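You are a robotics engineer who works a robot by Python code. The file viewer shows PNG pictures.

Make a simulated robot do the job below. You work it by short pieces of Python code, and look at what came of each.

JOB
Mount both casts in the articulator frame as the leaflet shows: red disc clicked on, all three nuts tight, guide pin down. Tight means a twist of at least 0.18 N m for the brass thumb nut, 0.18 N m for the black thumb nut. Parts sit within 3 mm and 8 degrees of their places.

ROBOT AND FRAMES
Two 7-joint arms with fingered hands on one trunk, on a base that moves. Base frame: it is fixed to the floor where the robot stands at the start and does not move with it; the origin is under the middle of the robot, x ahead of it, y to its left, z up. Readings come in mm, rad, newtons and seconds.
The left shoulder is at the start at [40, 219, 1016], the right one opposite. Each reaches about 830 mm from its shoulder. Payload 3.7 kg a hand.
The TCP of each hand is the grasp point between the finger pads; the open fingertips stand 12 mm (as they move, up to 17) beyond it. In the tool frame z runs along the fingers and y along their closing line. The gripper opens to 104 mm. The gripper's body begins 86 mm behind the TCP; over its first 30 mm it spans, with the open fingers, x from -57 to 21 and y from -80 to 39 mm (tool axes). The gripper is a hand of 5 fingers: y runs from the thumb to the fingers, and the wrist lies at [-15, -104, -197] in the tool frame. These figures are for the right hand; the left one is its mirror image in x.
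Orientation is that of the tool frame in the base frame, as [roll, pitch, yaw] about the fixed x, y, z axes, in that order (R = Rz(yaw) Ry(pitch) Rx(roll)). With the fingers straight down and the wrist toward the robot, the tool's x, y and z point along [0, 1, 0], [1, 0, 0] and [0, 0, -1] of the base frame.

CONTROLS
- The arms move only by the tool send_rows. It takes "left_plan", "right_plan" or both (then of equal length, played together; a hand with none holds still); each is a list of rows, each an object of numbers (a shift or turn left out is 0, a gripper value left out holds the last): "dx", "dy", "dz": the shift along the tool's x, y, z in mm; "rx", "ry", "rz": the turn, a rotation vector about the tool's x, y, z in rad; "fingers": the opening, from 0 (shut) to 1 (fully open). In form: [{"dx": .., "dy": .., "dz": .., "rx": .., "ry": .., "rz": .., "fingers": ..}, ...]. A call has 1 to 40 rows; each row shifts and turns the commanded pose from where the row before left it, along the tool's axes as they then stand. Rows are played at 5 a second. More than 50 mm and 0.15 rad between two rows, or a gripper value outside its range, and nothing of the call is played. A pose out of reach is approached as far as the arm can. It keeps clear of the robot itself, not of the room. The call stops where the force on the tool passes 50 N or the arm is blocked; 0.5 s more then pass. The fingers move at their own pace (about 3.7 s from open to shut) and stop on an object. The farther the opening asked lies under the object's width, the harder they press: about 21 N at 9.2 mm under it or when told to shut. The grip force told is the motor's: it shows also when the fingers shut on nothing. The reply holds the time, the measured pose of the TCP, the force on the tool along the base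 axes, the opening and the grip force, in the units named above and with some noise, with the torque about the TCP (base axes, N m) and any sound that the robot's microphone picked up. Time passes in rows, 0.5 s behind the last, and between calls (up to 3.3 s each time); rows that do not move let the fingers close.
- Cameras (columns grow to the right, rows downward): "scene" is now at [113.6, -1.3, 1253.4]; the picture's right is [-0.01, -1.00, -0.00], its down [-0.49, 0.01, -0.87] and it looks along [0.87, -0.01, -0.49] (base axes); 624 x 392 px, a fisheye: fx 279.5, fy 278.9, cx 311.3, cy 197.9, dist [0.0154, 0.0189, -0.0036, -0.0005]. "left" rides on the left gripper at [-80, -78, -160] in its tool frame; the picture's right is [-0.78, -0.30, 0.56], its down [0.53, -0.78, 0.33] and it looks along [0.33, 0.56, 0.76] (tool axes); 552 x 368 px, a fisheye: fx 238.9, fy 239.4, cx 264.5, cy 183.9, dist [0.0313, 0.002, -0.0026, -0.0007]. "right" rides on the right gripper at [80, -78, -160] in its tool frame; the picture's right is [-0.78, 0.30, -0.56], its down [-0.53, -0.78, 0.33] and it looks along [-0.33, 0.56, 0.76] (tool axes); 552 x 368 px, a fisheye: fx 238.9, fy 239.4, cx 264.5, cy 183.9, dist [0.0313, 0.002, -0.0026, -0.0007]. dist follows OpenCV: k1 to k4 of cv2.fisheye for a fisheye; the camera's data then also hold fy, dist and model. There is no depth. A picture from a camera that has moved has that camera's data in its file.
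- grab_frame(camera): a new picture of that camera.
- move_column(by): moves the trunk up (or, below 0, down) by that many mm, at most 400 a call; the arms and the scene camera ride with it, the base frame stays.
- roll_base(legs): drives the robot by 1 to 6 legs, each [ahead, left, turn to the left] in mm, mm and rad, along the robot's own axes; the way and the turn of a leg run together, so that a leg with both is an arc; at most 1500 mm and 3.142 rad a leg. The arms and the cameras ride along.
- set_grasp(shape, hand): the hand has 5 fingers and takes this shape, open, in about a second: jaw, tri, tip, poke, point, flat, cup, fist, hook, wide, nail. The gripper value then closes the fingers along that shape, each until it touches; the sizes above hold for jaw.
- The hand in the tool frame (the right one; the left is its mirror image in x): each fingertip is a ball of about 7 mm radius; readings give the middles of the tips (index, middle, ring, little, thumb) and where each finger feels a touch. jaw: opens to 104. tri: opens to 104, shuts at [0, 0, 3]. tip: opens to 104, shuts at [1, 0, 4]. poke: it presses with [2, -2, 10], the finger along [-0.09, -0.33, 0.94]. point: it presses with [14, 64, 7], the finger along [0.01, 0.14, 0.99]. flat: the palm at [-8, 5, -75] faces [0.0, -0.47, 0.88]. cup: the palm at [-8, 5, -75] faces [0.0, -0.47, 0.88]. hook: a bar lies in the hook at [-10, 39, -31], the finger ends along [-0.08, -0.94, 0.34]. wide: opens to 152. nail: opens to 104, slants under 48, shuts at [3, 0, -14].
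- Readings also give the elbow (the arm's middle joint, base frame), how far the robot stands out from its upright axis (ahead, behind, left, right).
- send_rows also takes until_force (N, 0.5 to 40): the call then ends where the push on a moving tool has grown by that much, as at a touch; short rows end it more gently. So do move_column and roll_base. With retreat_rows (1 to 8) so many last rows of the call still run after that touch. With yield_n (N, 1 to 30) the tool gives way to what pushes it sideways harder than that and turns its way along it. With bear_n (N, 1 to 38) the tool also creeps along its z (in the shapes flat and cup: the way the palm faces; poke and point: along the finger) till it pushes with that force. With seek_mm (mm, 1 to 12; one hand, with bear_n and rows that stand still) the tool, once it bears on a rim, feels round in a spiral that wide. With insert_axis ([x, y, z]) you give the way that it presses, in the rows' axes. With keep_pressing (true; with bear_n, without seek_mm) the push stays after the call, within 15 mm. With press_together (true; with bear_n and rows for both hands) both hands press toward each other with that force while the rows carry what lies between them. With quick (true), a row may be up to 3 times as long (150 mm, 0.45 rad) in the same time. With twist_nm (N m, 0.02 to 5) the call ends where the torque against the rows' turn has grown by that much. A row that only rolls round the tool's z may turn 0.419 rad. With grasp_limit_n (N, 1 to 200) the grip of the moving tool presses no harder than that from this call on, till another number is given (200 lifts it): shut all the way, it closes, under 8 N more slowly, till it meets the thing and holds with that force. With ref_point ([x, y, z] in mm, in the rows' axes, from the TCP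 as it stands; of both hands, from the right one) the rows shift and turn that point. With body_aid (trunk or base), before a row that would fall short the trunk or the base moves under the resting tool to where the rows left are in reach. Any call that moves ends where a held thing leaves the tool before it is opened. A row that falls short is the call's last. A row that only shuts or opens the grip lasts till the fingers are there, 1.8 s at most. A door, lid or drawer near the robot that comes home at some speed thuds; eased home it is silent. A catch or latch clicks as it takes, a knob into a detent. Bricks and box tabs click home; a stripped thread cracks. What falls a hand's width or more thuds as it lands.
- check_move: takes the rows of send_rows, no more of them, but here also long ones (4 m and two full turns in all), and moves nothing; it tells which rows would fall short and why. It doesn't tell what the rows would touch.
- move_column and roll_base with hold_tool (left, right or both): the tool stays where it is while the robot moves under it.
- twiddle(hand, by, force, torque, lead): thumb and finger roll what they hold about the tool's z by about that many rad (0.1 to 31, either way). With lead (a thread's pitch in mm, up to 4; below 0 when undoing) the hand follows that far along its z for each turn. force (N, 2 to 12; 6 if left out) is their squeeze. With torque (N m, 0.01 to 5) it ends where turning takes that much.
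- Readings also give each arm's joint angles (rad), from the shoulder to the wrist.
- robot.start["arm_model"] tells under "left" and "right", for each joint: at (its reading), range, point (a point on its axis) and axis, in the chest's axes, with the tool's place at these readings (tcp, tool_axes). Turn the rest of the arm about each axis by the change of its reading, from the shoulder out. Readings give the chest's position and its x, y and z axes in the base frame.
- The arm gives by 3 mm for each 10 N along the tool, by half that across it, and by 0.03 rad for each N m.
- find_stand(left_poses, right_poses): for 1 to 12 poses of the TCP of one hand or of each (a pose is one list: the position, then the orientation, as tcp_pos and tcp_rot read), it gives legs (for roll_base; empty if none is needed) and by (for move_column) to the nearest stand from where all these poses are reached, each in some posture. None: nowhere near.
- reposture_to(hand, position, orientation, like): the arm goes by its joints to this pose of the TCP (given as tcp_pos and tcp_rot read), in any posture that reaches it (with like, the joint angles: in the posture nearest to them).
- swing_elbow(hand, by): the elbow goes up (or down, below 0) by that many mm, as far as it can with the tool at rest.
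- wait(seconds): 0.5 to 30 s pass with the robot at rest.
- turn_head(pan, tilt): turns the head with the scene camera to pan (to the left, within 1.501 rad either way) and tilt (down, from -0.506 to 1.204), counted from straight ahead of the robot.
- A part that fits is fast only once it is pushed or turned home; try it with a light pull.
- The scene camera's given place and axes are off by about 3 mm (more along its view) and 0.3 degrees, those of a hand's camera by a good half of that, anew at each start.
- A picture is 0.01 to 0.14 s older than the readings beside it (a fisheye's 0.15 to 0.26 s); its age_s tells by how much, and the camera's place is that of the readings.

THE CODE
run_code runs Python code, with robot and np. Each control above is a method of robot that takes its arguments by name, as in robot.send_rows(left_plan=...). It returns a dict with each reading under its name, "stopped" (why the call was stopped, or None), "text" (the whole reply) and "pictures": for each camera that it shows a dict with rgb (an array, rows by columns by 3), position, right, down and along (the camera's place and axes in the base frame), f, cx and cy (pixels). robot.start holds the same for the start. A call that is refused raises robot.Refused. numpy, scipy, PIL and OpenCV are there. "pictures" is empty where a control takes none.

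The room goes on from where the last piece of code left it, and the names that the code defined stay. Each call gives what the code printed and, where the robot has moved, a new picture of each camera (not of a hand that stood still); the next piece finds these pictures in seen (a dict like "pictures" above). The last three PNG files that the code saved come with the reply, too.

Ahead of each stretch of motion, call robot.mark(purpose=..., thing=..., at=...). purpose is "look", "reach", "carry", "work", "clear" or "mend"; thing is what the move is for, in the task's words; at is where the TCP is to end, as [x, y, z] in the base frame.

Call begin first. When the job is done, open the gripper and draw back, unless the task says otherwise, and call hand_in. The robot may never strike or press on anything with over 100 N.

Request:
begin()

```text
The code runs in /workdir/runs/start0.
time: 0.0
left_tcp_pos: [557.1, 177.3, 1152.2]
left_tcp_rot: [-3.142, 0.001, 1.573]
left_wrist_force: [0.5, -0.4, -1.1]
left_torque: [-0.01, -0.02, -0.01]
left_opening: 103.6
left_grasp_force: 0.0
left_shape: jaw
left_fingertips: [[-6.9, 58.5, 2.1], [10.4, 59.5, 4.2], [28.7, 59.9, 0.0], [43.0, 57.1, -18.4], [0.7, -59.4, 2.1]]
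left_joint angles: [1.93, 0.414, -0.927, 1.176, 1.1, -1.927, 0.592]
left_elbow: [314.9, 330.7, 1130.5]
right_tcp_pos: [556.8, -191.7, 1110.8]
right_tcp_rot: [-3.14, -0.001, 1.571]
right_wrist_force: [0.8, -0.3, 0.3]
right_torque: [0.01, 0.02, 0.01]
right_opening: 103.5
right_grasp_force: 0.0
right_shape: jaw
right_fingertips: [[6.0, 57.7, 3.1], [-11.4, 58.4, 4.4], [-28.2, 58.6, -0.6], [-42.0, 57.1, -18.6], [0.3, -59.3, 1.8]]
right_joint angles: [1.904, 0.552, -1.075, 1.337, -1.915, 1.815, -2.466]
right_elbow: [303.6, -369.6, 1115.1]
trunk travel left (down, up): [-253.0, 218.0]
robot x, y, heading: [-4.2, -1.8, 0.006]
stands out: [633.0, 417.0, 411.0, 449.0]
chest position: [3.1, 0.3, 1015.9]
chest axes: [[1.0, 0.0, -0.0023], [0.0, 1.0, 0.0002], [0.0023, -0.0002, 1.0]]
head pan, tilt: [-0.01, 0.506]
at 0 s; pictures: scene, right, left
```

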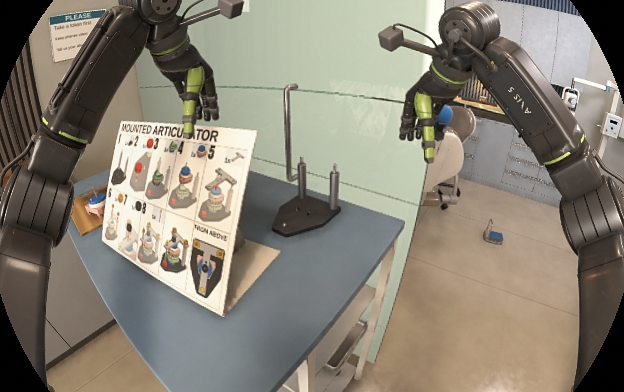

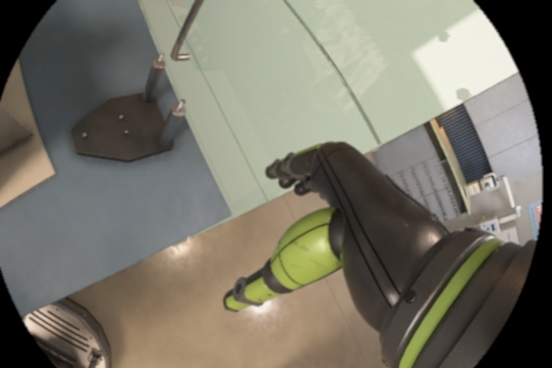

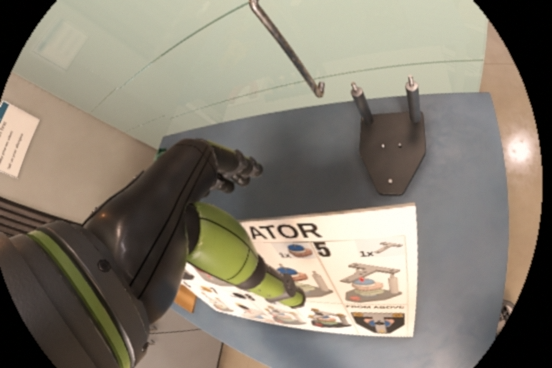

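```python
import numpy as np, cv2
from PIL import Image
print(robot.start.keys())
P=robot.start['pictures']
for k,v in P.items():
    print(k,{a:(b if a!='rgb' else b.shape) for a,b in v.items()})
def crop(p,box,s,name):
    im=Image.fromarray(p['rgb']).crop(box)
    im=im.resize((int(im.width*s),int(im.height*s)),Image.LANCZOS); im.save(name)
crop(P['scene'],(60,100,290,330),5,'a.png')
crop(P['left'],(170,180,440,350),4,'b.png')
print(robot.start['arm_model'])
```

```text
dict_keys(['stopped', 'text', 'time', 'left_tcp_pos', 'left_tcp_rot', 'left_wrist_force', 'left_torque', 'left_opening', 'left_grasp_force', 'left_shape', 'left_fingertips', 'left_joint angles', 'left_elbow', 'right_tcp_pos', 'right_tcp_rot', 'right_wrist_force', 'right_torque', 'right_opening', 'right_grasp_force', 'right_shape', 'right_fingertips', 'right_joint angles', 'right_elbow', 'trunk travel left (down, up)', 'robot x, y, heading', 'stands out', 'chest position', 'chest axes', 'head pan, tilt', 'pictures', 'arm_model'])
scene {'position': array([ 113.6,   -1.3, 1253.4]), 'right': array([-1.130e-02, -9.999e-01, -1.000e-04]), 'down': array([-0.4868,  0.0056, -0.8735]), 'along': array([ 0.8734, -0.0098, -0.4869]), 'f': 279.5, 'cx': 311.3, 'cy': 197.9, 'fy': 278.9, 'dist': array([ 0.0154,  0.0189, -0.0036, -0.0005]), 'model': 'fisheye', 'age_s': 0.196, 'rgb': (392, 624, 3)}
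right {'position': array([ 479.2, -111.2, 1271.2]), 'right': array([ 0.2965, -0.777 ,  0.5553]), 'down': array([-0.7771, -0.5343, -0.3327]), 'along': array([ 0.5553, -0.3328, -0.7623]), 'f': 238.9, 'cx': 264.5, 'cy': 183.9, 'fy': 239.4, 'dist': array([ 0.0313,  0.002 , -0.0026, -0.0007]), 'model': 'fisheye', 'age_s': 0.203, 'rgb': (368, 552, 3)}
left {'position': array([ 479.6,   97.5, 1312. ]), 'right': array([-0.2961, -0.777 , -0.5555]), 'down': array([-0.7779,  0.5338, -0.3318]), 'along': array([ 0.5543,  0.3338, -0.7625]), 'f': 238.9, 'cx': 264.5, 'cy': 183.9, 'fy': 239.4, 'dist': array([ 0.0313,  0.002 , -0.0026, -0.0007]), 'model': 'fisheye', 'age_s': 0.195, 'rgb': (368, 552, 3)}
{'left': {'at': [1.93068, 0.41364, -0.92712, 1.17688, 1.09991, -1.92667, 0.59236], 'range': [[-1.15192, 2.96706], [-0.40143, 2.56563], [-2.56563, 2.56563], [0.03491, 2.51327], [-2.86234, 2.86234], [-2.00713, 2.00713], [-3.00197, 3.00197]], 'point': [[37.7, 150.8, 0.7], [37.7, 219.3, 0.6], [119.2, 257.6, 31.5], [311.1, 332.2, 117.0], [364.6, 296.3, 187.9], [446.2, 192.3, 336.8], [479.5, 192.3, 293.0]], 'axis': [[0.0, -1.0, 0.0002], [-0.3543, 0.0001, 0.9351], [-0.8563, -0.4019, -0.3243], [0.5089, -0.5496, -0.6625], [-0.4099, 0.5221, -0.748], [-0.4437, -0.8306, -0.3366], [-0.6042, -0.0001, 0.7968]], 'slides': [False, False, False, False, False, False, False], 'tcp': [551.3, 177.3, 139.9], 'tool_axes': [[-0.0015, 1.0, -0.001], [1.0, 0.0015, 0.003], [0.003, -0.001, -1.0]]}, 'right': {'at': [1.90485, 0.55205, -1.07512, 1.33745, -1.91428, 1.81462, -2.46545], 'range': [[-1.15192, 2.96706], [-0.40143, 2.56563], [-2.56563, 2.56563], [0.03491, 2.51327], [-2.86234, 2.86234], [-2.00713, 2.00713], [-3.00197, 3.00197]], 'point': [[37.7, -150.5, 0.7], [37.7, -219.0, 0.7], [114.2, -268.9, 27.5], [298.2, -370.3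, 101.9], [355.4, -327.1, 165.4], [446.3, -206.1, 294.8], [479.6, -206.1, 251.0]], 'axis': [[0.0, -1.0, 0.0002], [0.33, -0.0002, -0.944], [0.8037, -0.5244, 0.281], [-0.5257, -0.4048, 0.7481], [0.4569, 0.6075, 0.6498], [-0.4986, 0.7798, -0.3785], [0.6046, 0.0, -0.7965]], 'slides': [False, False, False, False, False, False, False], 'tcp': [551.5, -191.2, 97.9], 'tool_axes': [[-0.0002, 1.0, -0.0002], [1.0, 0.0002, 0.0035], [0.0035, -0.0002, -1.0]]}}
at 0 s; pictures: a.png, b.png
```

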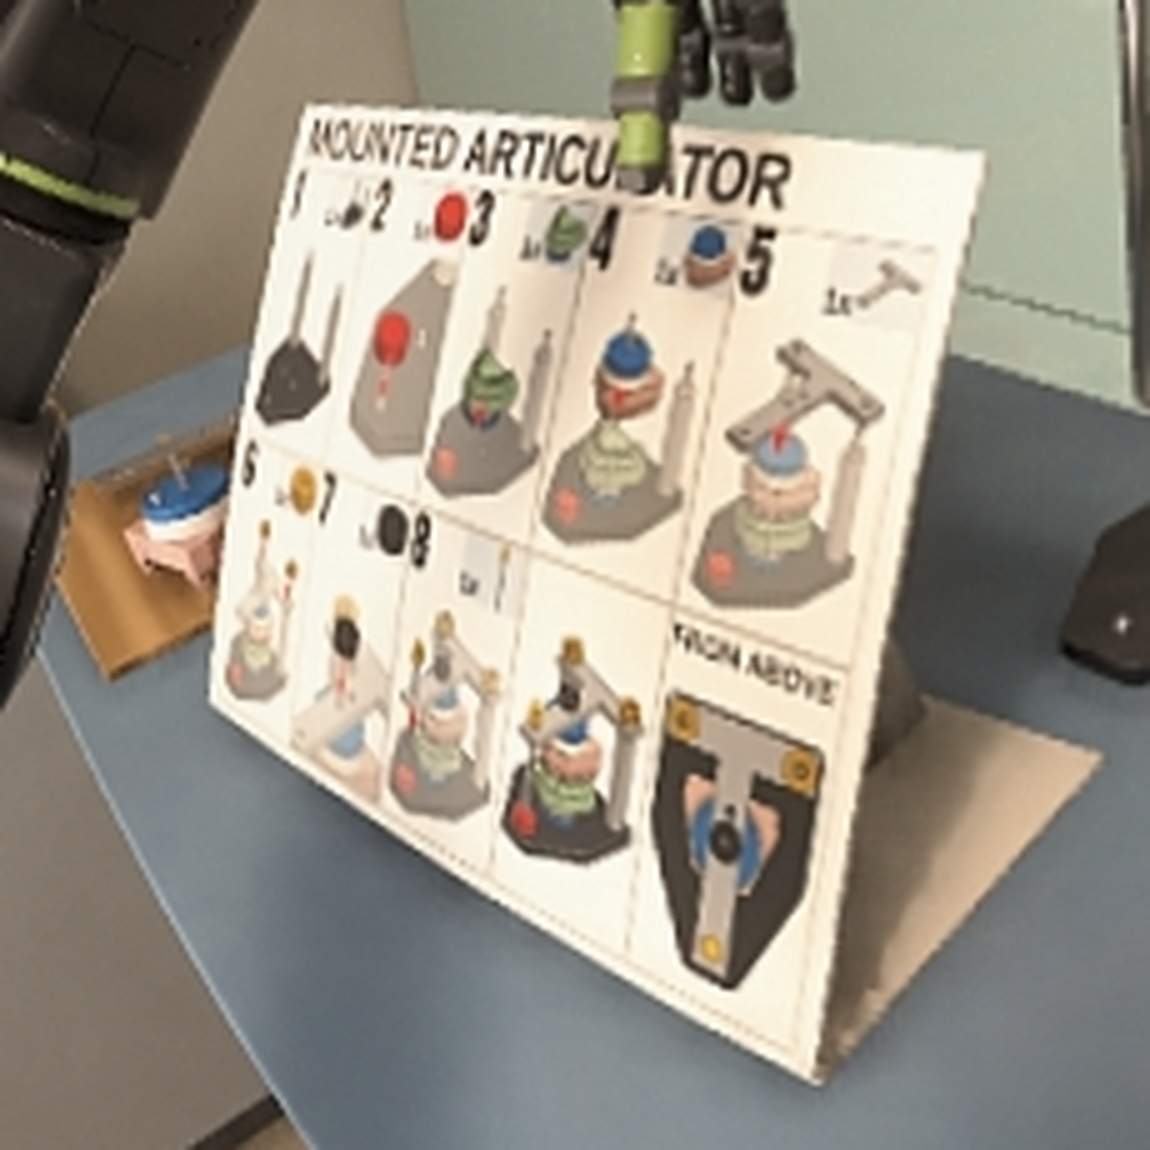

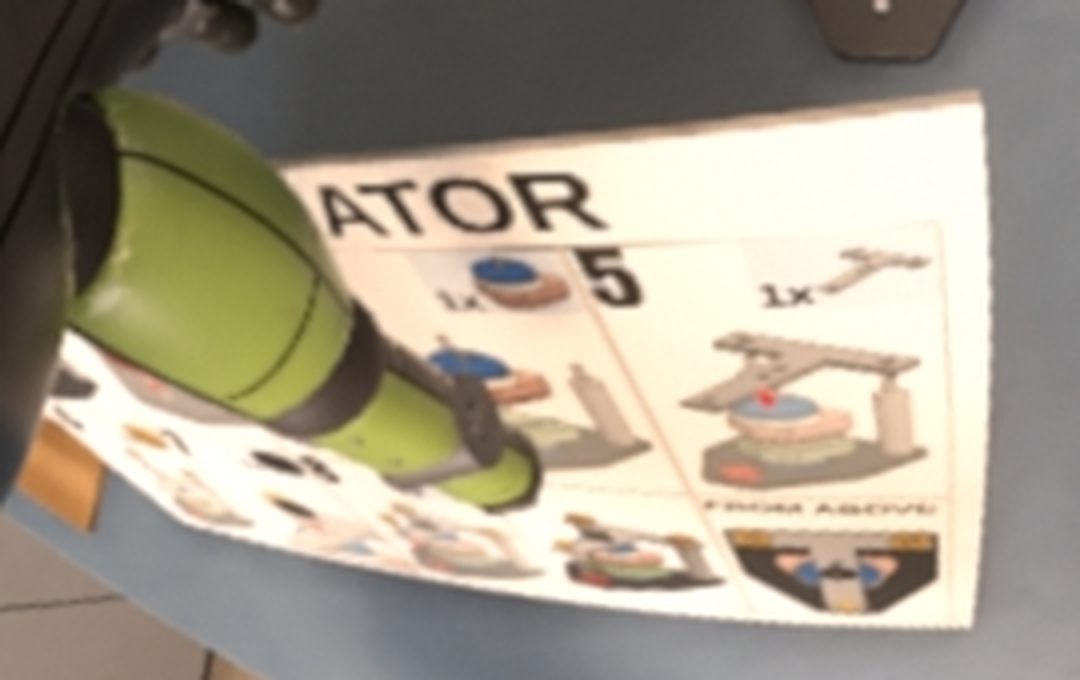

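```python
from scipy.spatial.transform import Rotation as Rot
from scipy.optimize import least_squares
def camR(p):
    M=np.stack([p['right'],p['down'],p['along']],1).astype(float)
    u,s,vt=np.linalg.svd(M); return u@vt
def ray(p,u,v):
    x=(u-p['cx'])/p['f']; y=(v-p['cy'])/p['fy']; rd=np.hypot(x,y); k=p['dist']; th=rd
    for i in range(20):
        t2=th*th
        th=th-(th*(1+k[0]*t2+k[1]*t2**2+k[2]*t2**3+k[3]*t2**4)-rd)/(1+3*k[0]*t2+5*k[1]*t2**2+7*k[2]*t2**3+9*k[3]*t2**4)
    s=np.sin(th)/max(rd,1e-9)
    return camR(p)@np.array([x*s,y*s,np.cos(th)])
def proj(p,X):
    X=np.asarray(X,float); c=(X-p['position'])@camR(p)
    r=np.hypot(c[...,0],c[...,1]); th=np.arctan2(r,c[...,2]); k=p['dist']; t2=th*th
    d=th*(1+k[0]*t2+k[1]*t2**2+k[2]*t2**3+k[3]*t2**4)/np.maximum(r,1e-9)
    return np.stack([p['cx']+p['f']*c[...,0]*d,p['cy']+p['fy']*c[...,1]*d],-1)
def onz(p,u,v,z):
    d=ray(p,u,v); return p['position']+d*(z-p['position'][2])/d[2]
def tri(obs):
    A=np.zeros((3,3));b=np.zeros(3)
    for p,u,v in obs:
        d=ray(p,u,v);M=np.eye(3)-np.outer(d,d);A+=M;b+=M@p['position']
    X=np.linalg.solve(A,b)
    return X,[np.round(proj(p,X)-[u,v],1).tolist() for p,u,v in obs]
def zoom(p,box,s,name,step=10,pts=None):
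    x0,y0,x1,y1=box
    im=cv2.resize(p['rgb'][y0:y1,x0:x1],None,fx=s,fy=s,interpolation=cv2.INTER_CUBIC).copy()
    for x in range((x0//step+1)*step,x1,step):
        X=int((x-x0+.5)*s); cv2.line(im,(X,0),(X,8),(255,255,0),1); cv2.putText(im,str(x),(X-12,20),0,.4,(255,255,0),1)
    for y in range((y0//step+1)*step,y1,step):
        Y=int((y-y0+.5)*s); cv2.line(im,(0,Y),(8,Y),(255,255,0),1); cv2.putText(im,str(y),(10,Y+4),0,.4,(255,255,0),1)
    if pts is not None:
        for q in np.atleast_2d(pts):
            cv2.circle(im,(int(round((q[0]-x0+.5)*s)),int(round((q[1]-y0+.5)*s))),2,(255,0,255),-1)
    Image.fromarray(im).save(name)
def ortho(p,xr,yr,z,s,name,step=50,pts=None):
    # up=+x, left=+y
    xs=np.arange(xr[1],xr[0],-1/s); ys=np.arange(yr[1],yr[0],-1/s)
    X=np.stack(list(np.meshgrid(xs,ys,indexing='ij'))+[np.full((len(xs),len(ys)),z)],-1)
    uv=proj(p,X).astype(np.float32)
    im=cv2.remap(p['rgb'],uv[...,0],uv[...,1],cv2.INTER_CUBIC)
    for x in range(int(np.ceil(xr[0]/step))*step,int(xr[1]),step):
        Y=int((xr[1]-x)*s); cv2.line(im,(0,Y),(10,Y),(255,255,0),1); cv2.putText(im,str(x),(12,Y+4),0,.4,(255,255,0),1)
        for y in range(int(np.ceil(yr[0]/step))*step,int(yr[1]),step):
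            cv2.circle(im,(int((yr[1]-y)*s),Y),1,(255,255,0),-1)
    for y in range(int(np.ceil(yr[0]/step))*step,int(yr[1]),step):
        Xx=int((yr[1]-y)*s); cv2.line(im,(Xx,0),(Xx,10),(255,255,0),1); cv2.putText(im,str(y),(Xx-12,22),0,.4,(255,255,0),1)
    if pts is not None:
        for q in np.atleast_2d(pts): cv2.circle(im,(int((yr[1]-q[1])*s),int((xr[1]-q[0])*s)),2,(255,0,255),-1)
    if name: Image.fromarray(im).save(name)
    return im
zoom(P['scene'],(260,140,360,250),9,'a.png')
zoom(P['left'],(335,65,445,205),7,'b.png')
zoom(P['right'],(60,45,200,175),7,'c.png')
```

```text
at 0 s; pictures: a.png, b.png, c.png
```

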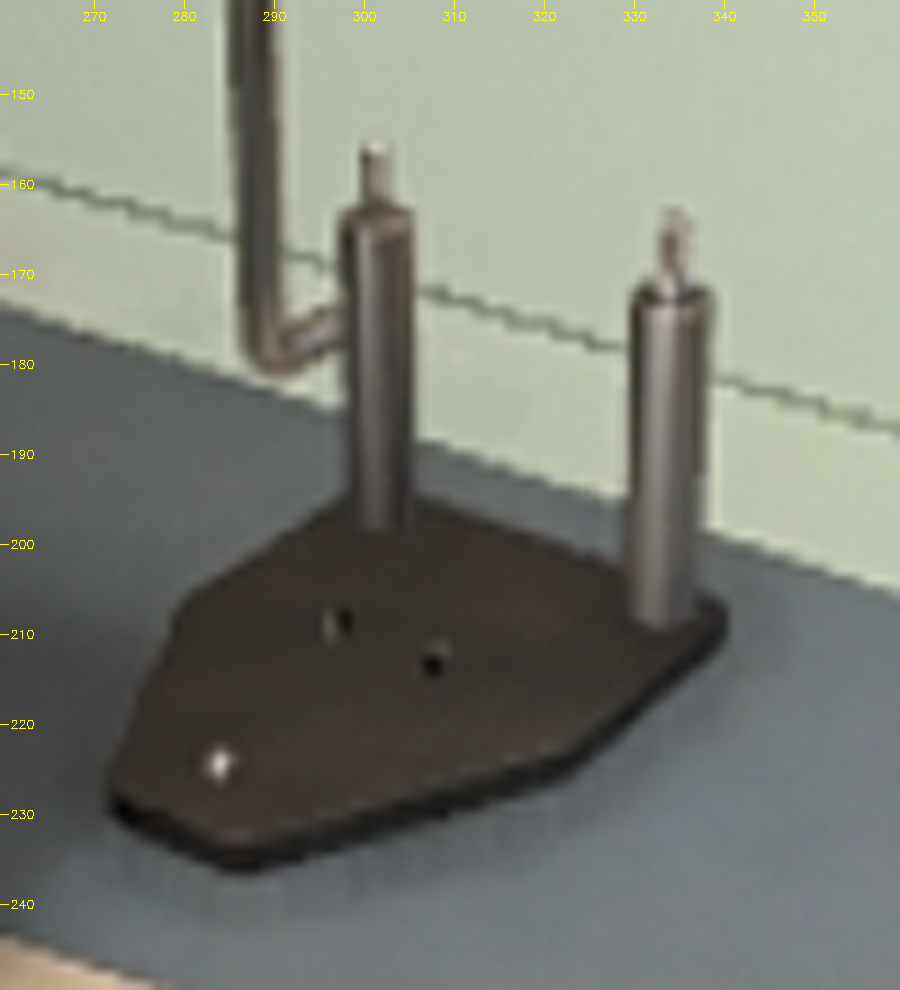

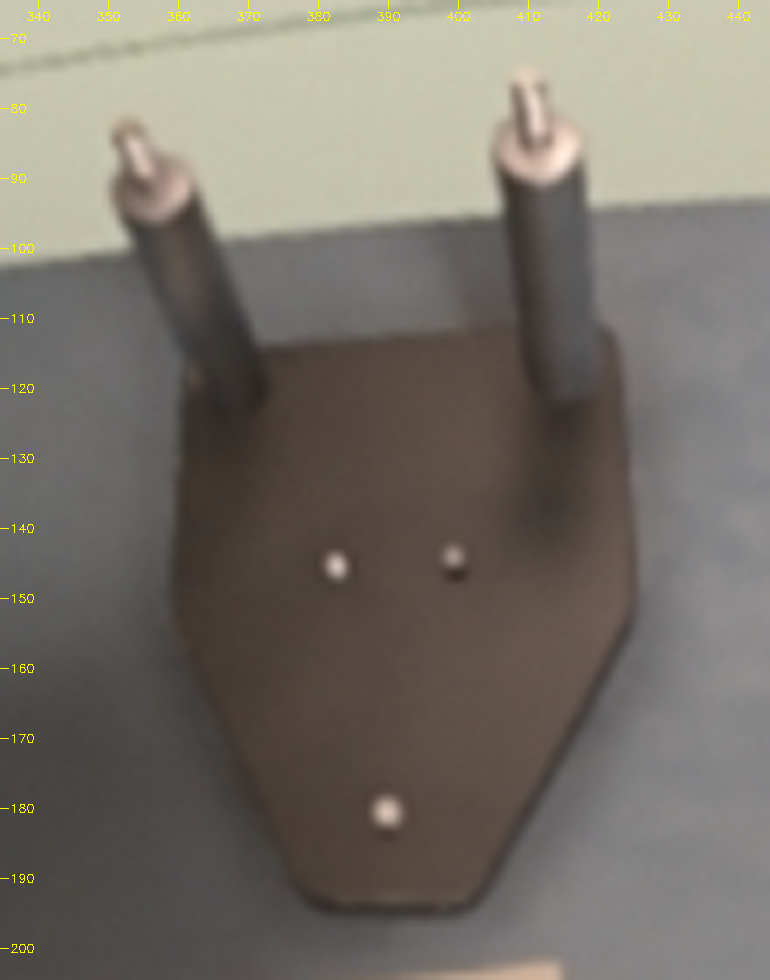

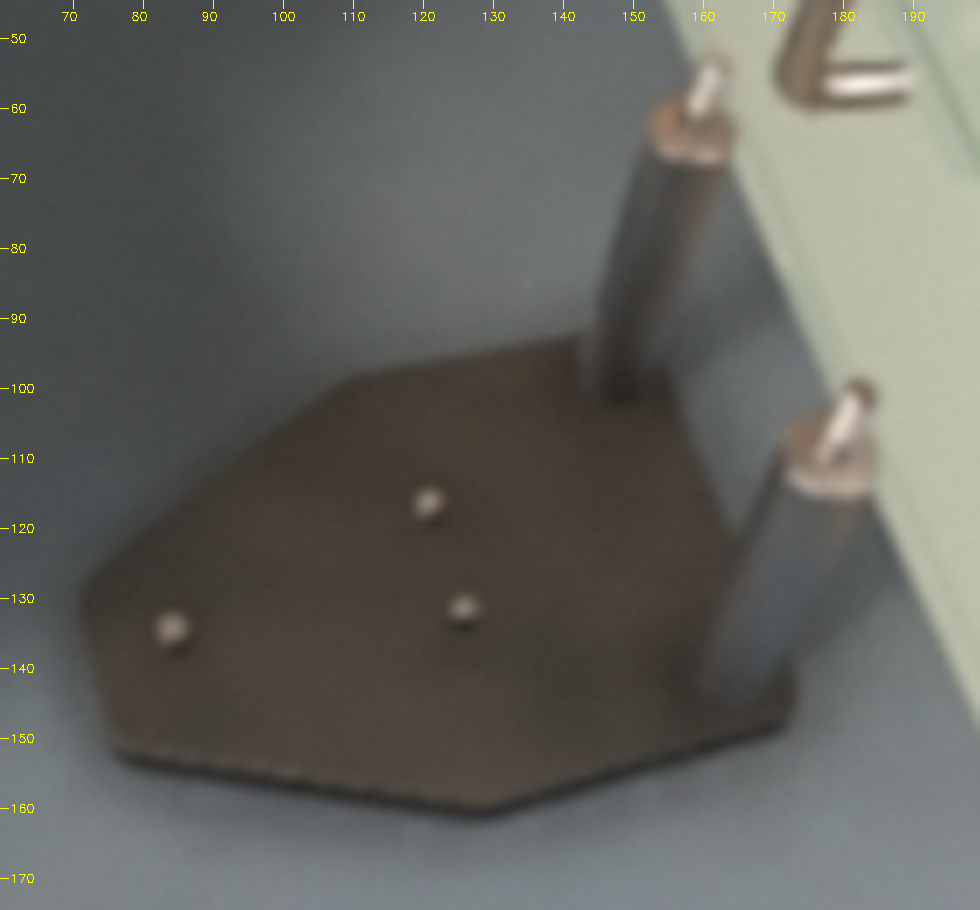

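```python
np.set_printoptions(precision=2,suppress=True)
S,L,R_=P['scene'],P['left'],P['right']
F={}
for n,a,b,c in [('studL',(301.2,156),(352.7,83),(162,54)),('studR',(334.3,163.7),(409.8,76),(182.3,100.8)),('postL',(301.4,163.3),(356.3,91),(158.3,63)),('postR',(334.2,172),(411.4,85.5),(178,109.7)),
  ('pinL',(297,207.3),(382.4,145.2),(120.8,116.2)),('pinR',(307.8,211.5),(399.3,144),(125.8,131.3)),('snap',(283.8,223.6),(389.8,180.4),(84,134.2))]:
    X,e=tri([(S,*a),(L,*b),(R_,*c)]);F[n]=X;print(n,X,e)
ortho(S,(150,1100),(-350,900),850,.9,'a.png',100)
ortho(L,(150,1100),(-350,900),850,.9,'b.png',100)
```

```text
studL [ 765.2    15.01 1009.84] [[0.6, -0.1], [0.0, 1.3], [0.5, -0.9]]
studR [ 707.89  -62.39 1011.89] [[0.7, -0.0], [0.2, 1.3], [0.3, -1.4]]
postL [763.27  15.07 990.73] [[0.4, -0.0], [0.1, 1.0], [0.4, -0.9]]
postR [707.   -62.48 990.97] [[0.5, 0.2], [0.3, 0.8], [0.1, -1.3]]
pinL [694.83  25.58 903.05] [[0.5, 0.1], [0.2, 0.9], [0.2, -1.1]]
pinR [676.55  -0.72 902.93] [[0.6, -0.1], [0.1, 1.4], [0.5, -1.1]]
snap [629.15  53.15 900.87] [[0.6, -0.2], [0.0, 1.4], [0.6, -0.9]]
at 0 s; pictures: a.png, b.png
```

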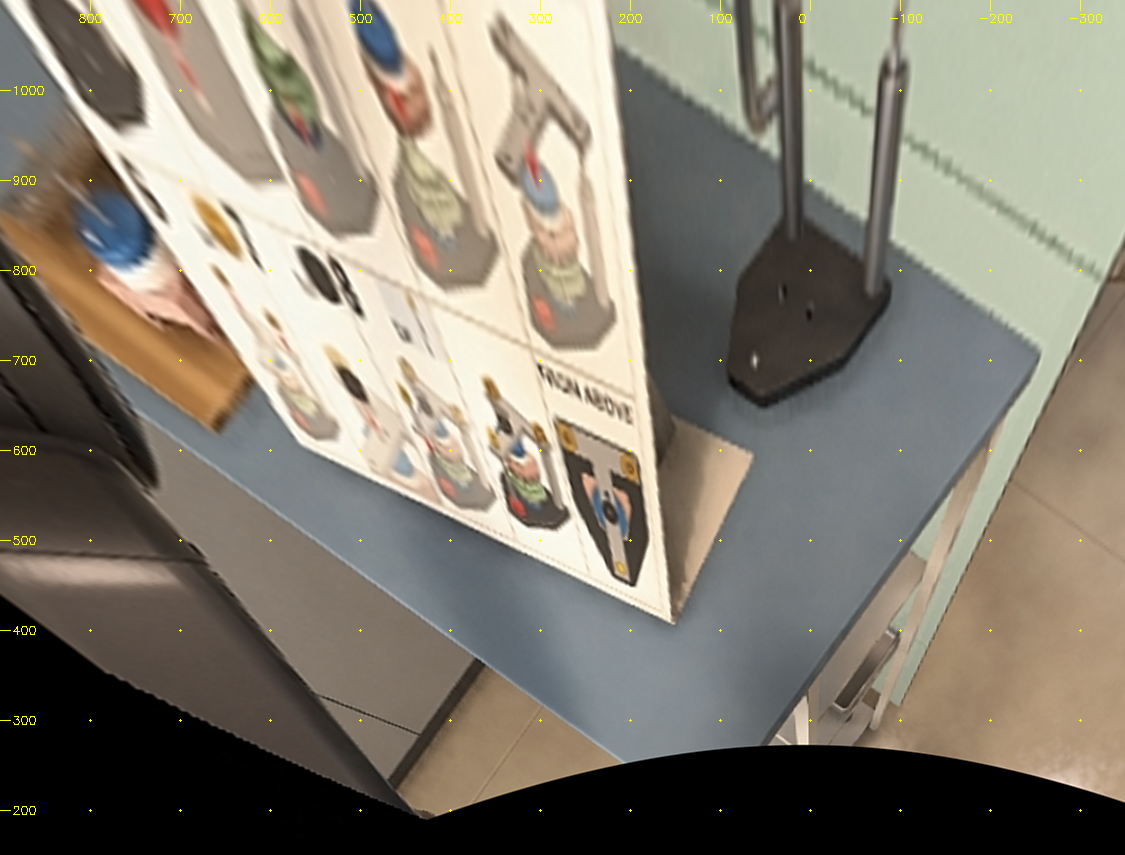

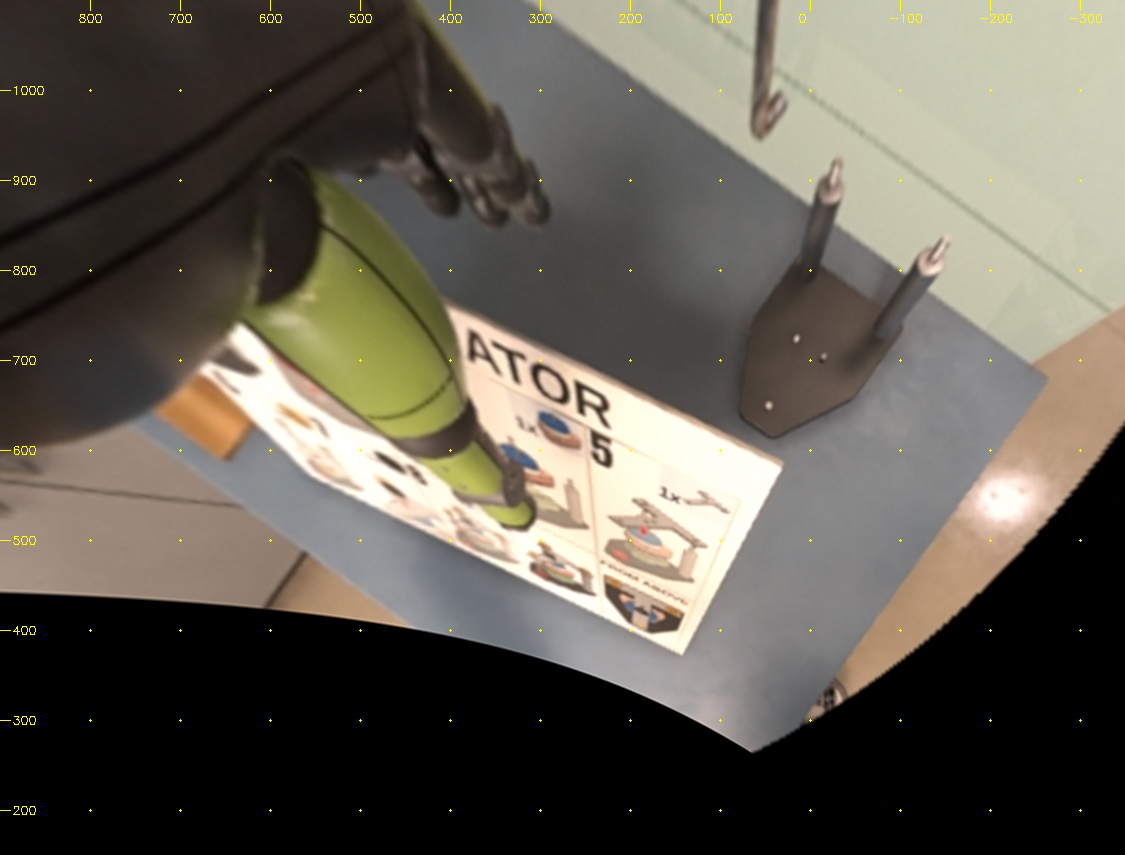

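```python
robot.mark(purpose="look",thing="tray of articulator parts",at=[557,177,1152])
r=robot.turn_head(pan=0.75,tilt=0.7)
p=robot.grab_frame(camera='scene'); print(p.keys())
S2=p['pictures']['scene']
zoom(S2,(0,0,624,392),2,'a.png',50)
ortho(S2,(0,1300),(-350,1200),885,.8,'b.png',100)
ortho(S2,(-800,1600),(-600,2400),0,.4,'c.png',200)
```

```text
dict_keys(['stopped', 'text', 'taken', 'pictures'])
at 2 s; pictures: scene, a.png, b.png, c.png
```

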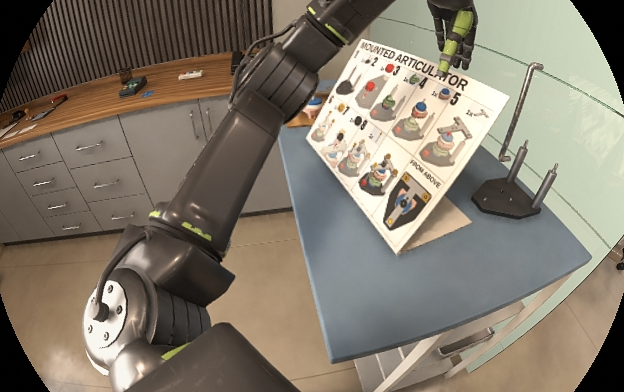

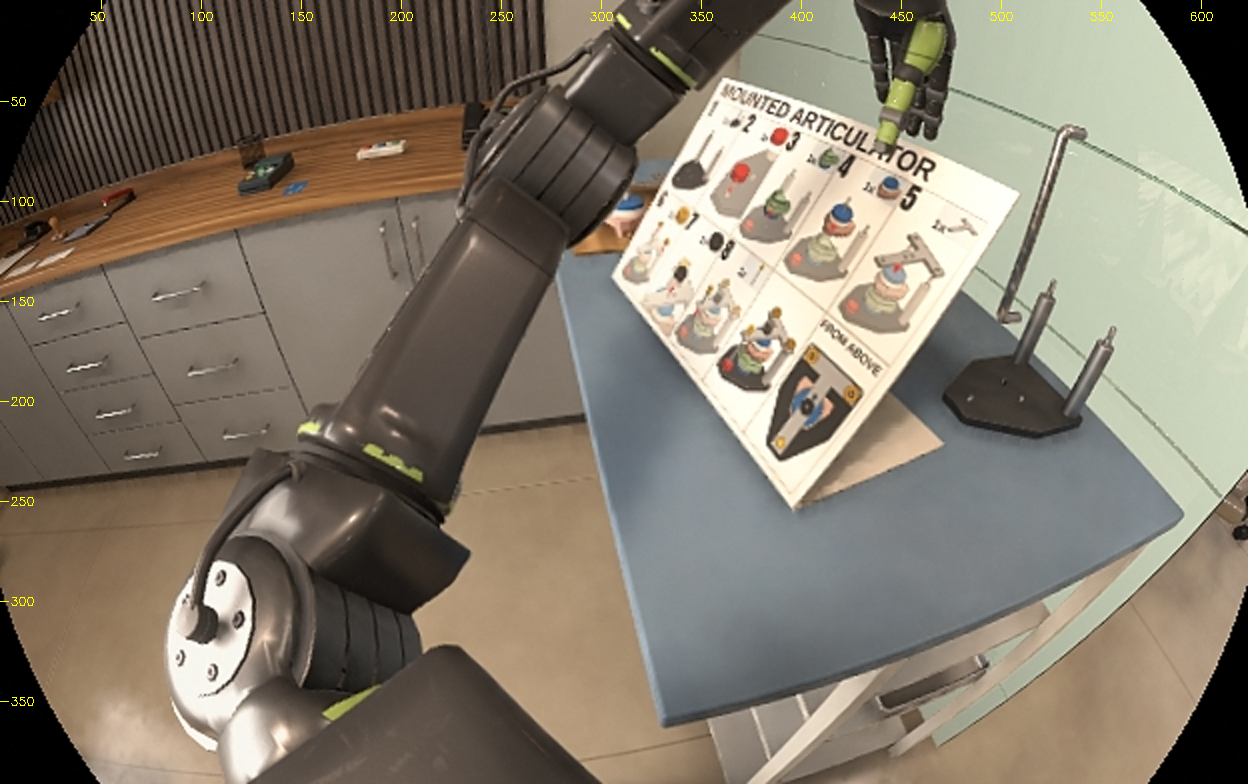

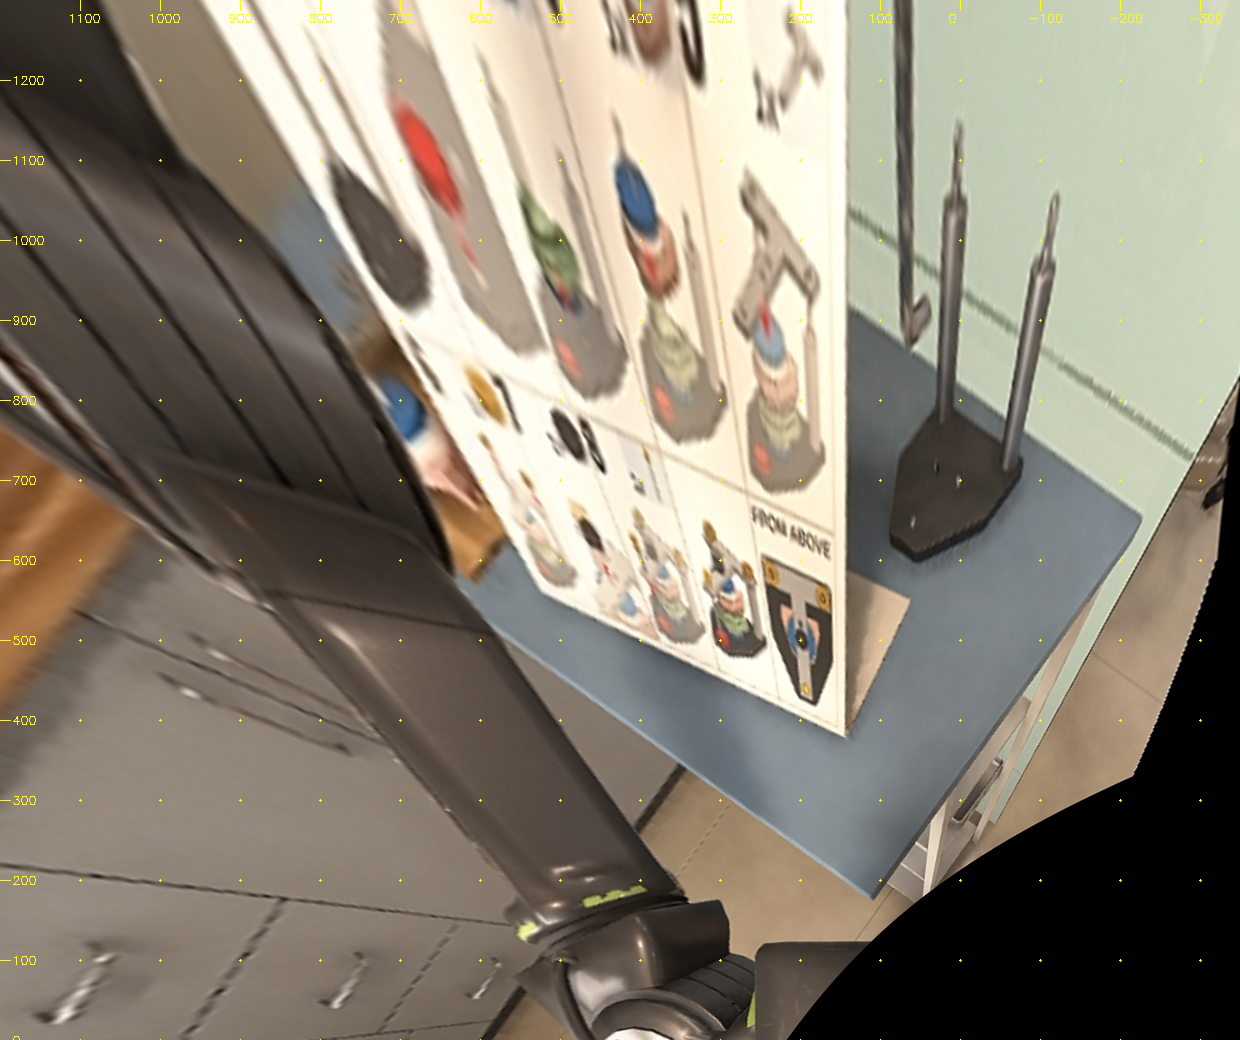

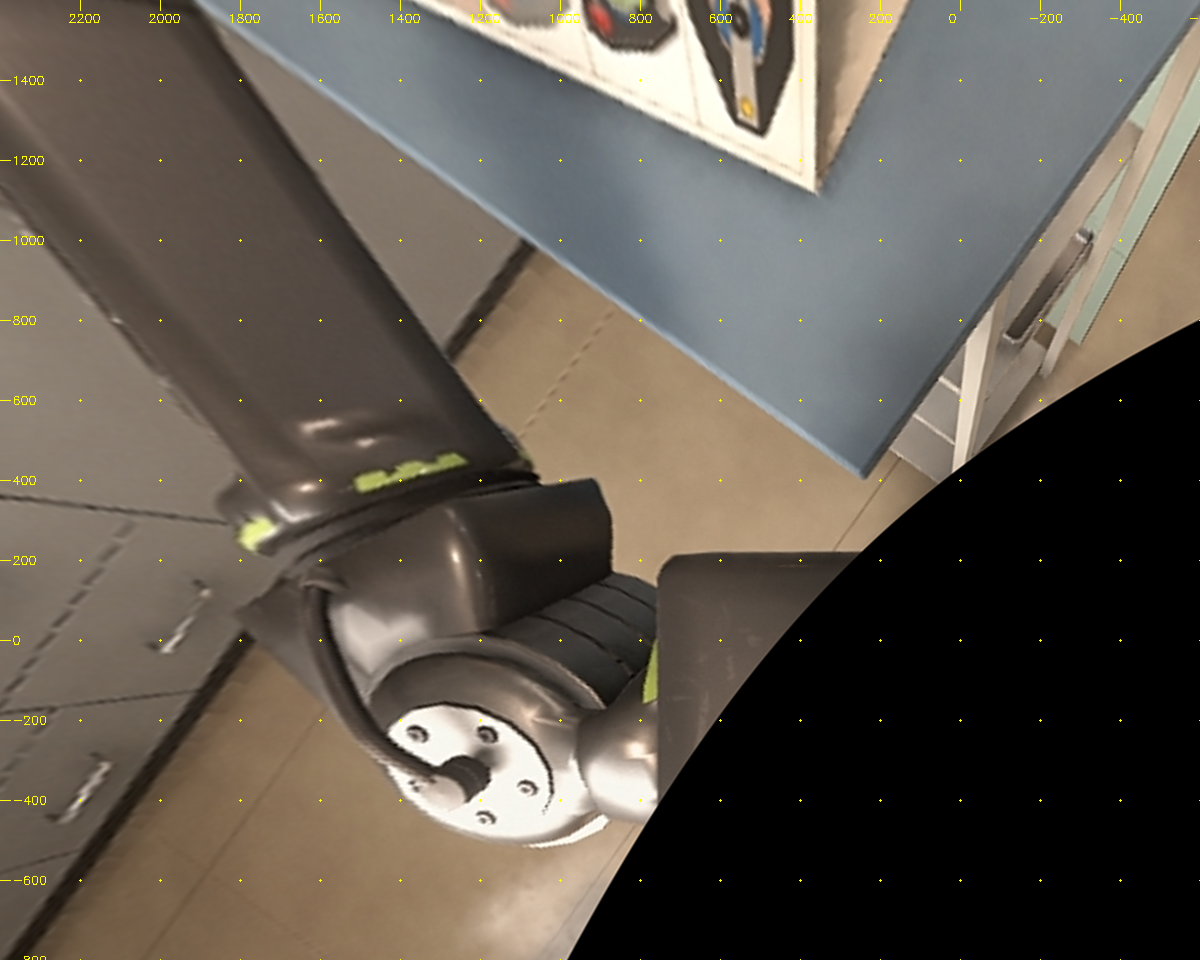

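```python
zoom(R_,(0,260,150,368),6,'a.png')
for z in (0,100,200,300): print(z,onz(R_,70,300,z),onz(R_,108,350,z),onz(R_,95,320,z))
print('top right',tri([(S,257,130.5),(S2,509,96),(L,415,203)]))
print('bot right',tri([(S,224,316.5),(S2,397,253),(L,413,336.5)]))
print('foot',tri([(S,280,250.5),(S2,471,220.5),(R_,54.5,174)]))
print('table corner',tri([(S,404,222),(S2,591,256),(R_,230,216),(L,491,93)]))
zoom(S2,(290,30,520,260),5,'b.png',20)
zoom(S,(280,210,440,392),5,'c.png',20)
```

```text
0 [237.46  36.87   0.  ] [ 101.53 -221.55    0.  ] [ 211.91 -109.85   -0.  ]
100 [256.48  25.22 100.  ] [ 131.24 -212.87  100.  ] [ 232.94 -109.95  100.  ]
200 [275.49  13.57 200.  ] [ 160.95 -204.19  200.  ] [ 253.97 -110.06  200.  ]
300 [294.51   1.93 300.  ] [ 190.66 -195.51  300.  ] [ 274.99 -110.17  300.  ]
top right (array([ 517.38,   76.33, 1144.17]), [[-0.7, 0.2], [3.1, 0.6], [-4.2, 3.2]])
bot right (array([380.52, 139.37, 886.4 ]), [[-1.8, -0.2], [2.0, 1.4], [-0.7, 0.2]])
foot (array([551.65,  59.5 , 884.6 ]), [[-0.9, 0.8], [2.1, 1.5], [-1.1, -2.4]])
table corner (array([ 659.36, -235.53,  881.82]), [[0.3, -0.7], [2.5, 1.3], [-1.2, -1.9], [-1.0, 2.0]])
at 2 s; pictures: a.png, b.png, c.png
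```

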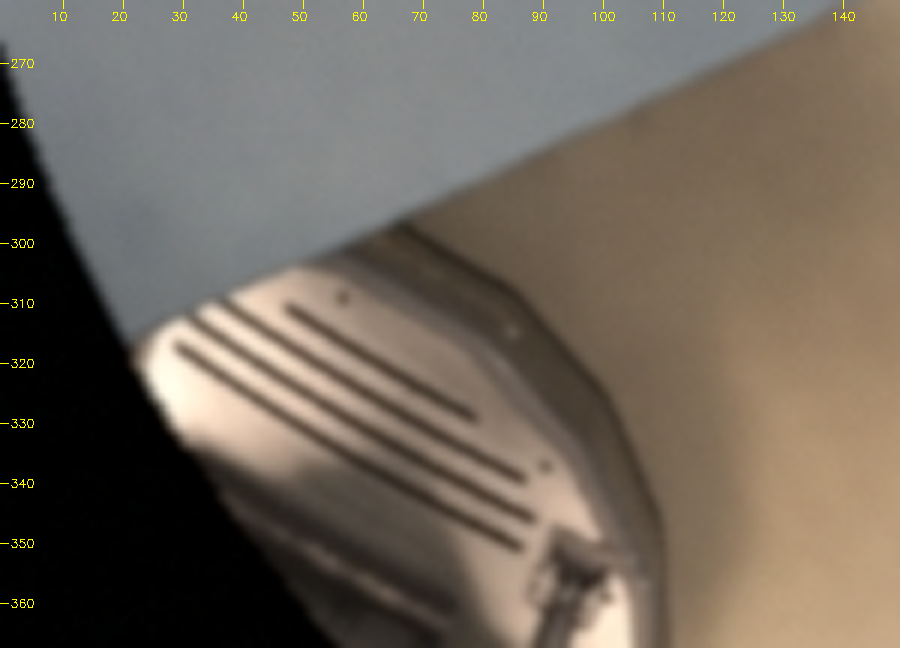

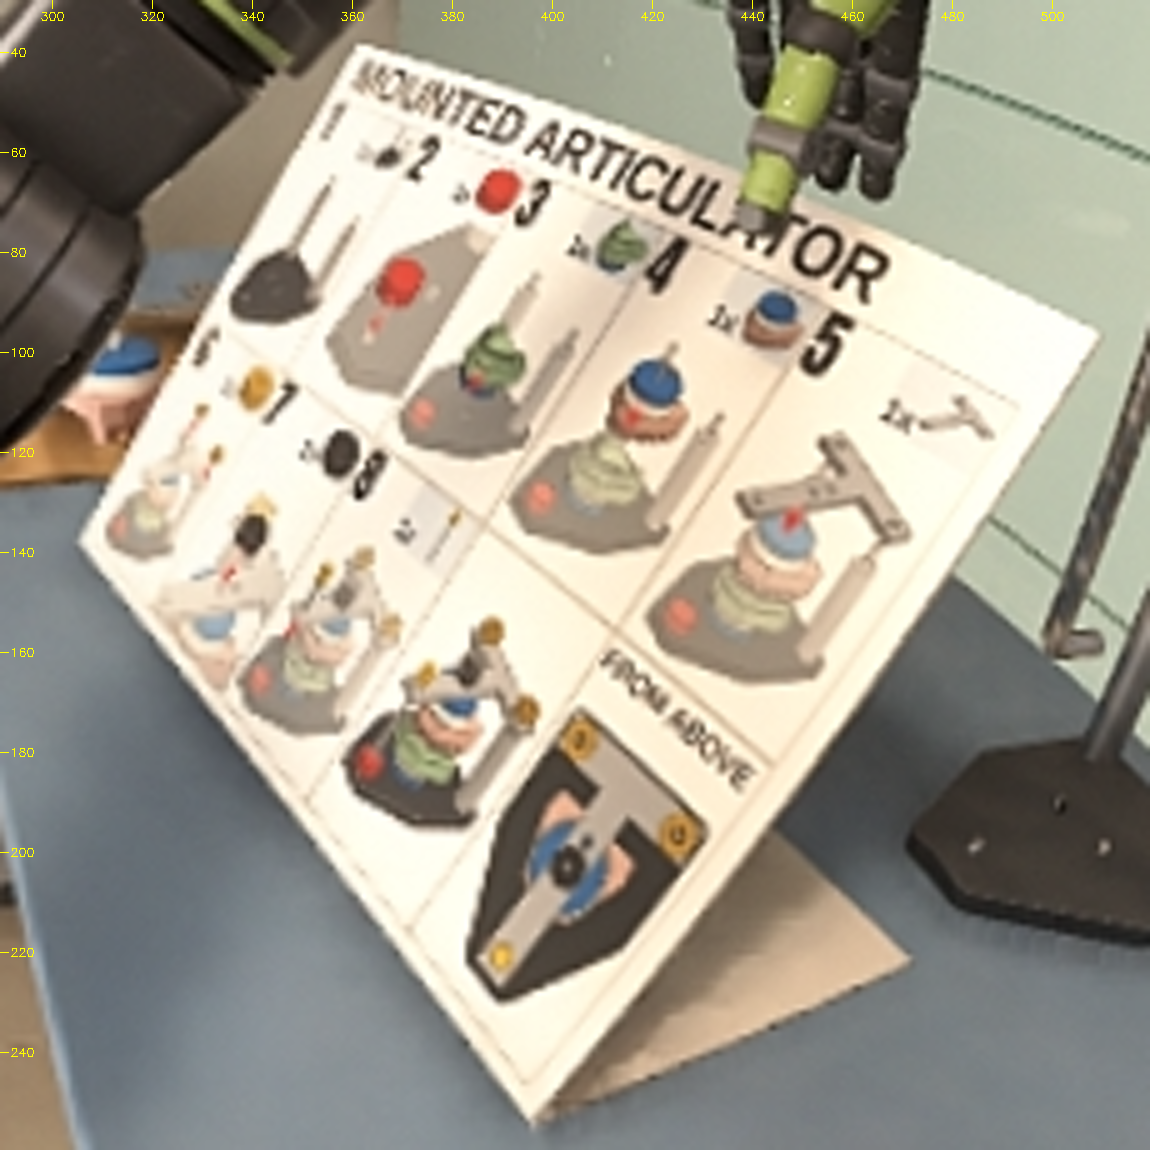

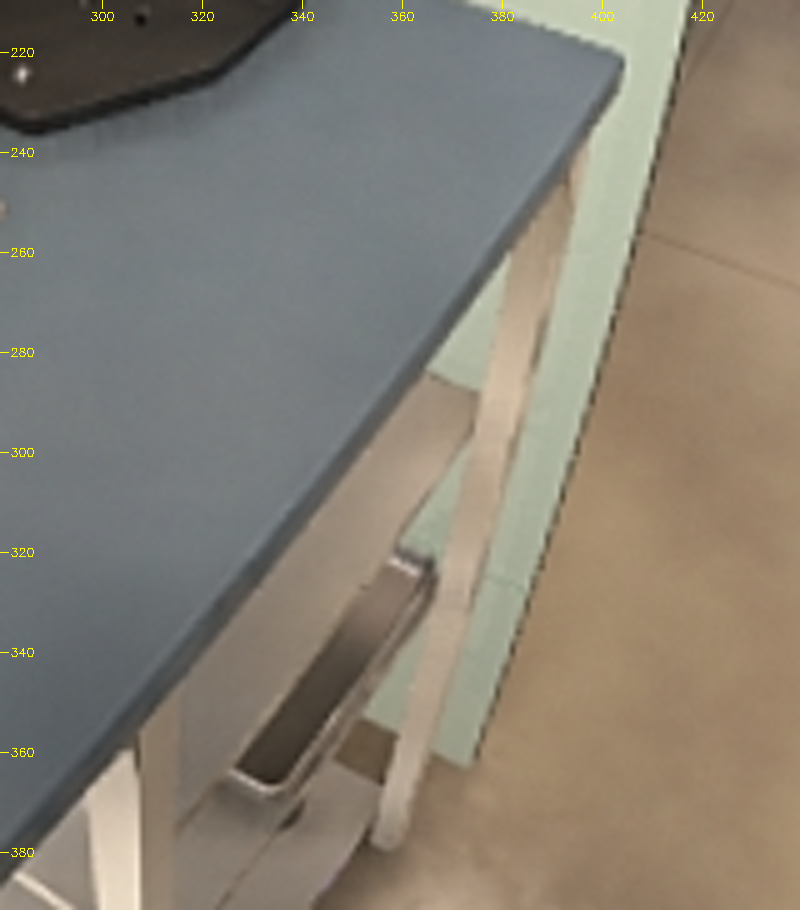

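```python
TH=np.radians(-35.6); TO=np.array([178.,108.]); TA=np.array([np.cos(TH),np.sin(TH)]); TB=np.array([-np.sin(TH),np.cos(TH)])
def T2B(a,b,z=None):
    q=TO+a*TA+b*TB
    return q if z is None else np.array([q[0],q[1],z])
def B2T(X):
    X=np.asarray(X,float); d=X[:2]-TO
    return np.array([d@TA,d@TB]+list(X[2:]))
st=dict(r)
def upd(r):
    for k,v in r.items():
        if k!='pictures': st[k]=v
    return r
def basepose():
    return np.array(st['robot x, y, heading'],float)
def legs_to(way,start=None):
    x,y,h=basepose() if start is None else start; out=[]
    for a,b,hd in way:
        q=T2B(a,b); h2=TH+np.radians(hd); th=h2-h
        d=np.array([[np.cos(h),np.sin(h)],[-np.sin(h),np.cos(h)]])@(q-[x,y])
        if abs(th)>1e-4:
            V=np.array([[np.sin(th),-(1-np.cos(th))],[1-np.cos(th),np.sin(th)]])/th; d=np.linalg.solve(V,d)
        out.append([float(d[0]),float(d[1]),float(th)]); x,y,h=q[0],q[1],h2
    return out
def grab(c,n=1):
    ps=[robot.grab_frame(camera=c)['pictures'][c] for i in range(n)]
    p=dict(ps[-1])
    if n>1:
        p['rgb']=np.mean([q['rgb'].astype(float) for q in ps],0).round().astype(np.uint8)
        for k in ('position','right','down','along'): p[k]=np.mean([q[k] for q in ps],0)
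    return p
print(r['text'])
robot.mark(purpose="reach",thing="tray of articulator parts",at=T2B(230,560,1310).tolist())
r=upd(robot.move_column(by=200)); print(r['stopped'],r['robot x, y, heading'],r['stands out'],r['chest position'])
lg=legs_to([(-340,-60,0),(-340,330,0)]); print(lg)
r=upd(robot.roll_base(legs=lg)); print(r['text'])
r=upd(robot.turn_head(pan=0.0,tilt=0.85))
S3=grab('scene')
print(B2T(basepose()),TH)
zoom(S3,(0,0,624,392),2,'a.png',50)
```

```text
time: 1.5
left_tcp_pos: [557.4, 177.2, 1152.2]
left_tcp_rot: [-3.142, 0.001, 1.573]
left_wrist_force: [0.3, 0.3, -0.8]
left_torque: [0.01, 0.0, 0.0]
left_opening: 103.6
left_grasp_force: 0.0
left_shape: jaw
left_fingertips: [[-6.9, 58.5, 2.1], [10.4, 59.5, 4.2], [28.7, 59.9, 0.0], [43.0, 57.1, -18.4], [0.7, -59.4, 2.1]]
left_joint angles: [1.93, 0.412, -0.929, 1.175, 1.1, -1.927, 0.592]
left_elbow: [314.9, 330.7, 1130.5]
right_tcp_pos: [557.0, -191.8, 1110.7]
right_tcp_rot: [-3.14, -0.001, 1.571]
right_wrist_force: [-0.2, 0.3, -0.1]
right_torque: [0.01, -0.02, 0.02]
right_opening: 103.5
right_grasp_force: 0.1
right_shape: jaw
right_fingertips: [[6.0, 57.7, 3.1], [-11.4, 58.4, 4.4], [-28.2, 58.6, -0.6], [-42.0, 57.1, -18.6], [0.3, -59.3, 1.8]]
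right_joint angles: [1.904, 0.552, -1.075, 1.335, -1.915, 1.815, -2.466]
right_elbow: [301.3, -370.8, 1119.5]
trunk travel left (down, up): [-253.0, 218.0]
robot x, y, heading: [-4.2, -1.8, 0.006]
stands out: [633.0, 417.0, 411.0, 449.0]
chest position: [3.1, 0.4, 1015.9]
chest axes: [[1.0, 0.0, -0.0022], [0.0, 1.0, 0.0001], [0.0022, -0.0001, 1.0]]
head pan, tilt: [0.75, 0.7]
None [-4.2, -1.8, 0.006] [633.0, 303.0, 412.0, 450.0] [4.9, 0.7, 1214.5]
[[-204.87405825683186, 211.1002917573531, -0.6273372137099813], [-3.252027469205995e-14, 390.00000000000006, 0.0]]
time: 9.4
left_tcp_pos: [655.2, 395.2, 1353.1]
left_tcp_rot: [-3.14, 0.001, 0.949]
left_wrist_force: [-0.5, -0.4, -0.1]
left_torque: [0.01, -0.01, -0.03]
left_opening: 103.6
left_grasp_force: 0.1
left_shape: jaw
left_fingertips: [[-6.9, 58.5, 2.1], [10.4, 59.5, 4.2], [28.7, 59.9, 0.0], [43.0, 57.1, -18.4], [0.7, -59.4, 2.1]]
left_joint angles: [1.932, 0.415, -0.925, 1.18, 1.101, -1.93, 0.593]
left_elbow: [552.1, 664.1, 1332.2]
right_tcp_pos: [440.4, 95.7, 1309.6]
right_tcp_rot: [-3.14, -0.001, 0.949]
right_wrist_force: [0.3, 0.1, -0.6]
right_torque: [0.0, 0.03, 0.02]
right_opening: 103.5
right_grasp_force: 0.0
right_shape: jaw
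right_fingertips: [[6.0, 57.7, 3.1], [-11.4, 58.4, 4.4], [-28.2, 58.6, -0.6], [-42.0, 57.1, -18.6], [0.3, -59.3, 1.8]]
right_joint angles: [1.906, 0.552, -1.072, 1.34, -1.915, 1.819, -2.464]
right_elbow: [129.8, 98.9, 1317.5]
trunk travel left (down, up): [-453.0, 19.0]
robot x, y, heading: [99.7, 574.8, -0.625]
stands out: [633.0, 303.0, 413.0, 448.0]
chest position: [103.0, 573.9, 1214.9]
chest axes: [[0.8124, -0.5831, -0.0032], [0.5831, 0.8124, -0.0008], [0.0031, -0.0012, 1.0]]
head pan, tilt: [0.75, 0.7]
[-335.4   333.98   -0.62] -0.6213372137099813
at 11 s; pictures: scene, right, left, a.png
```

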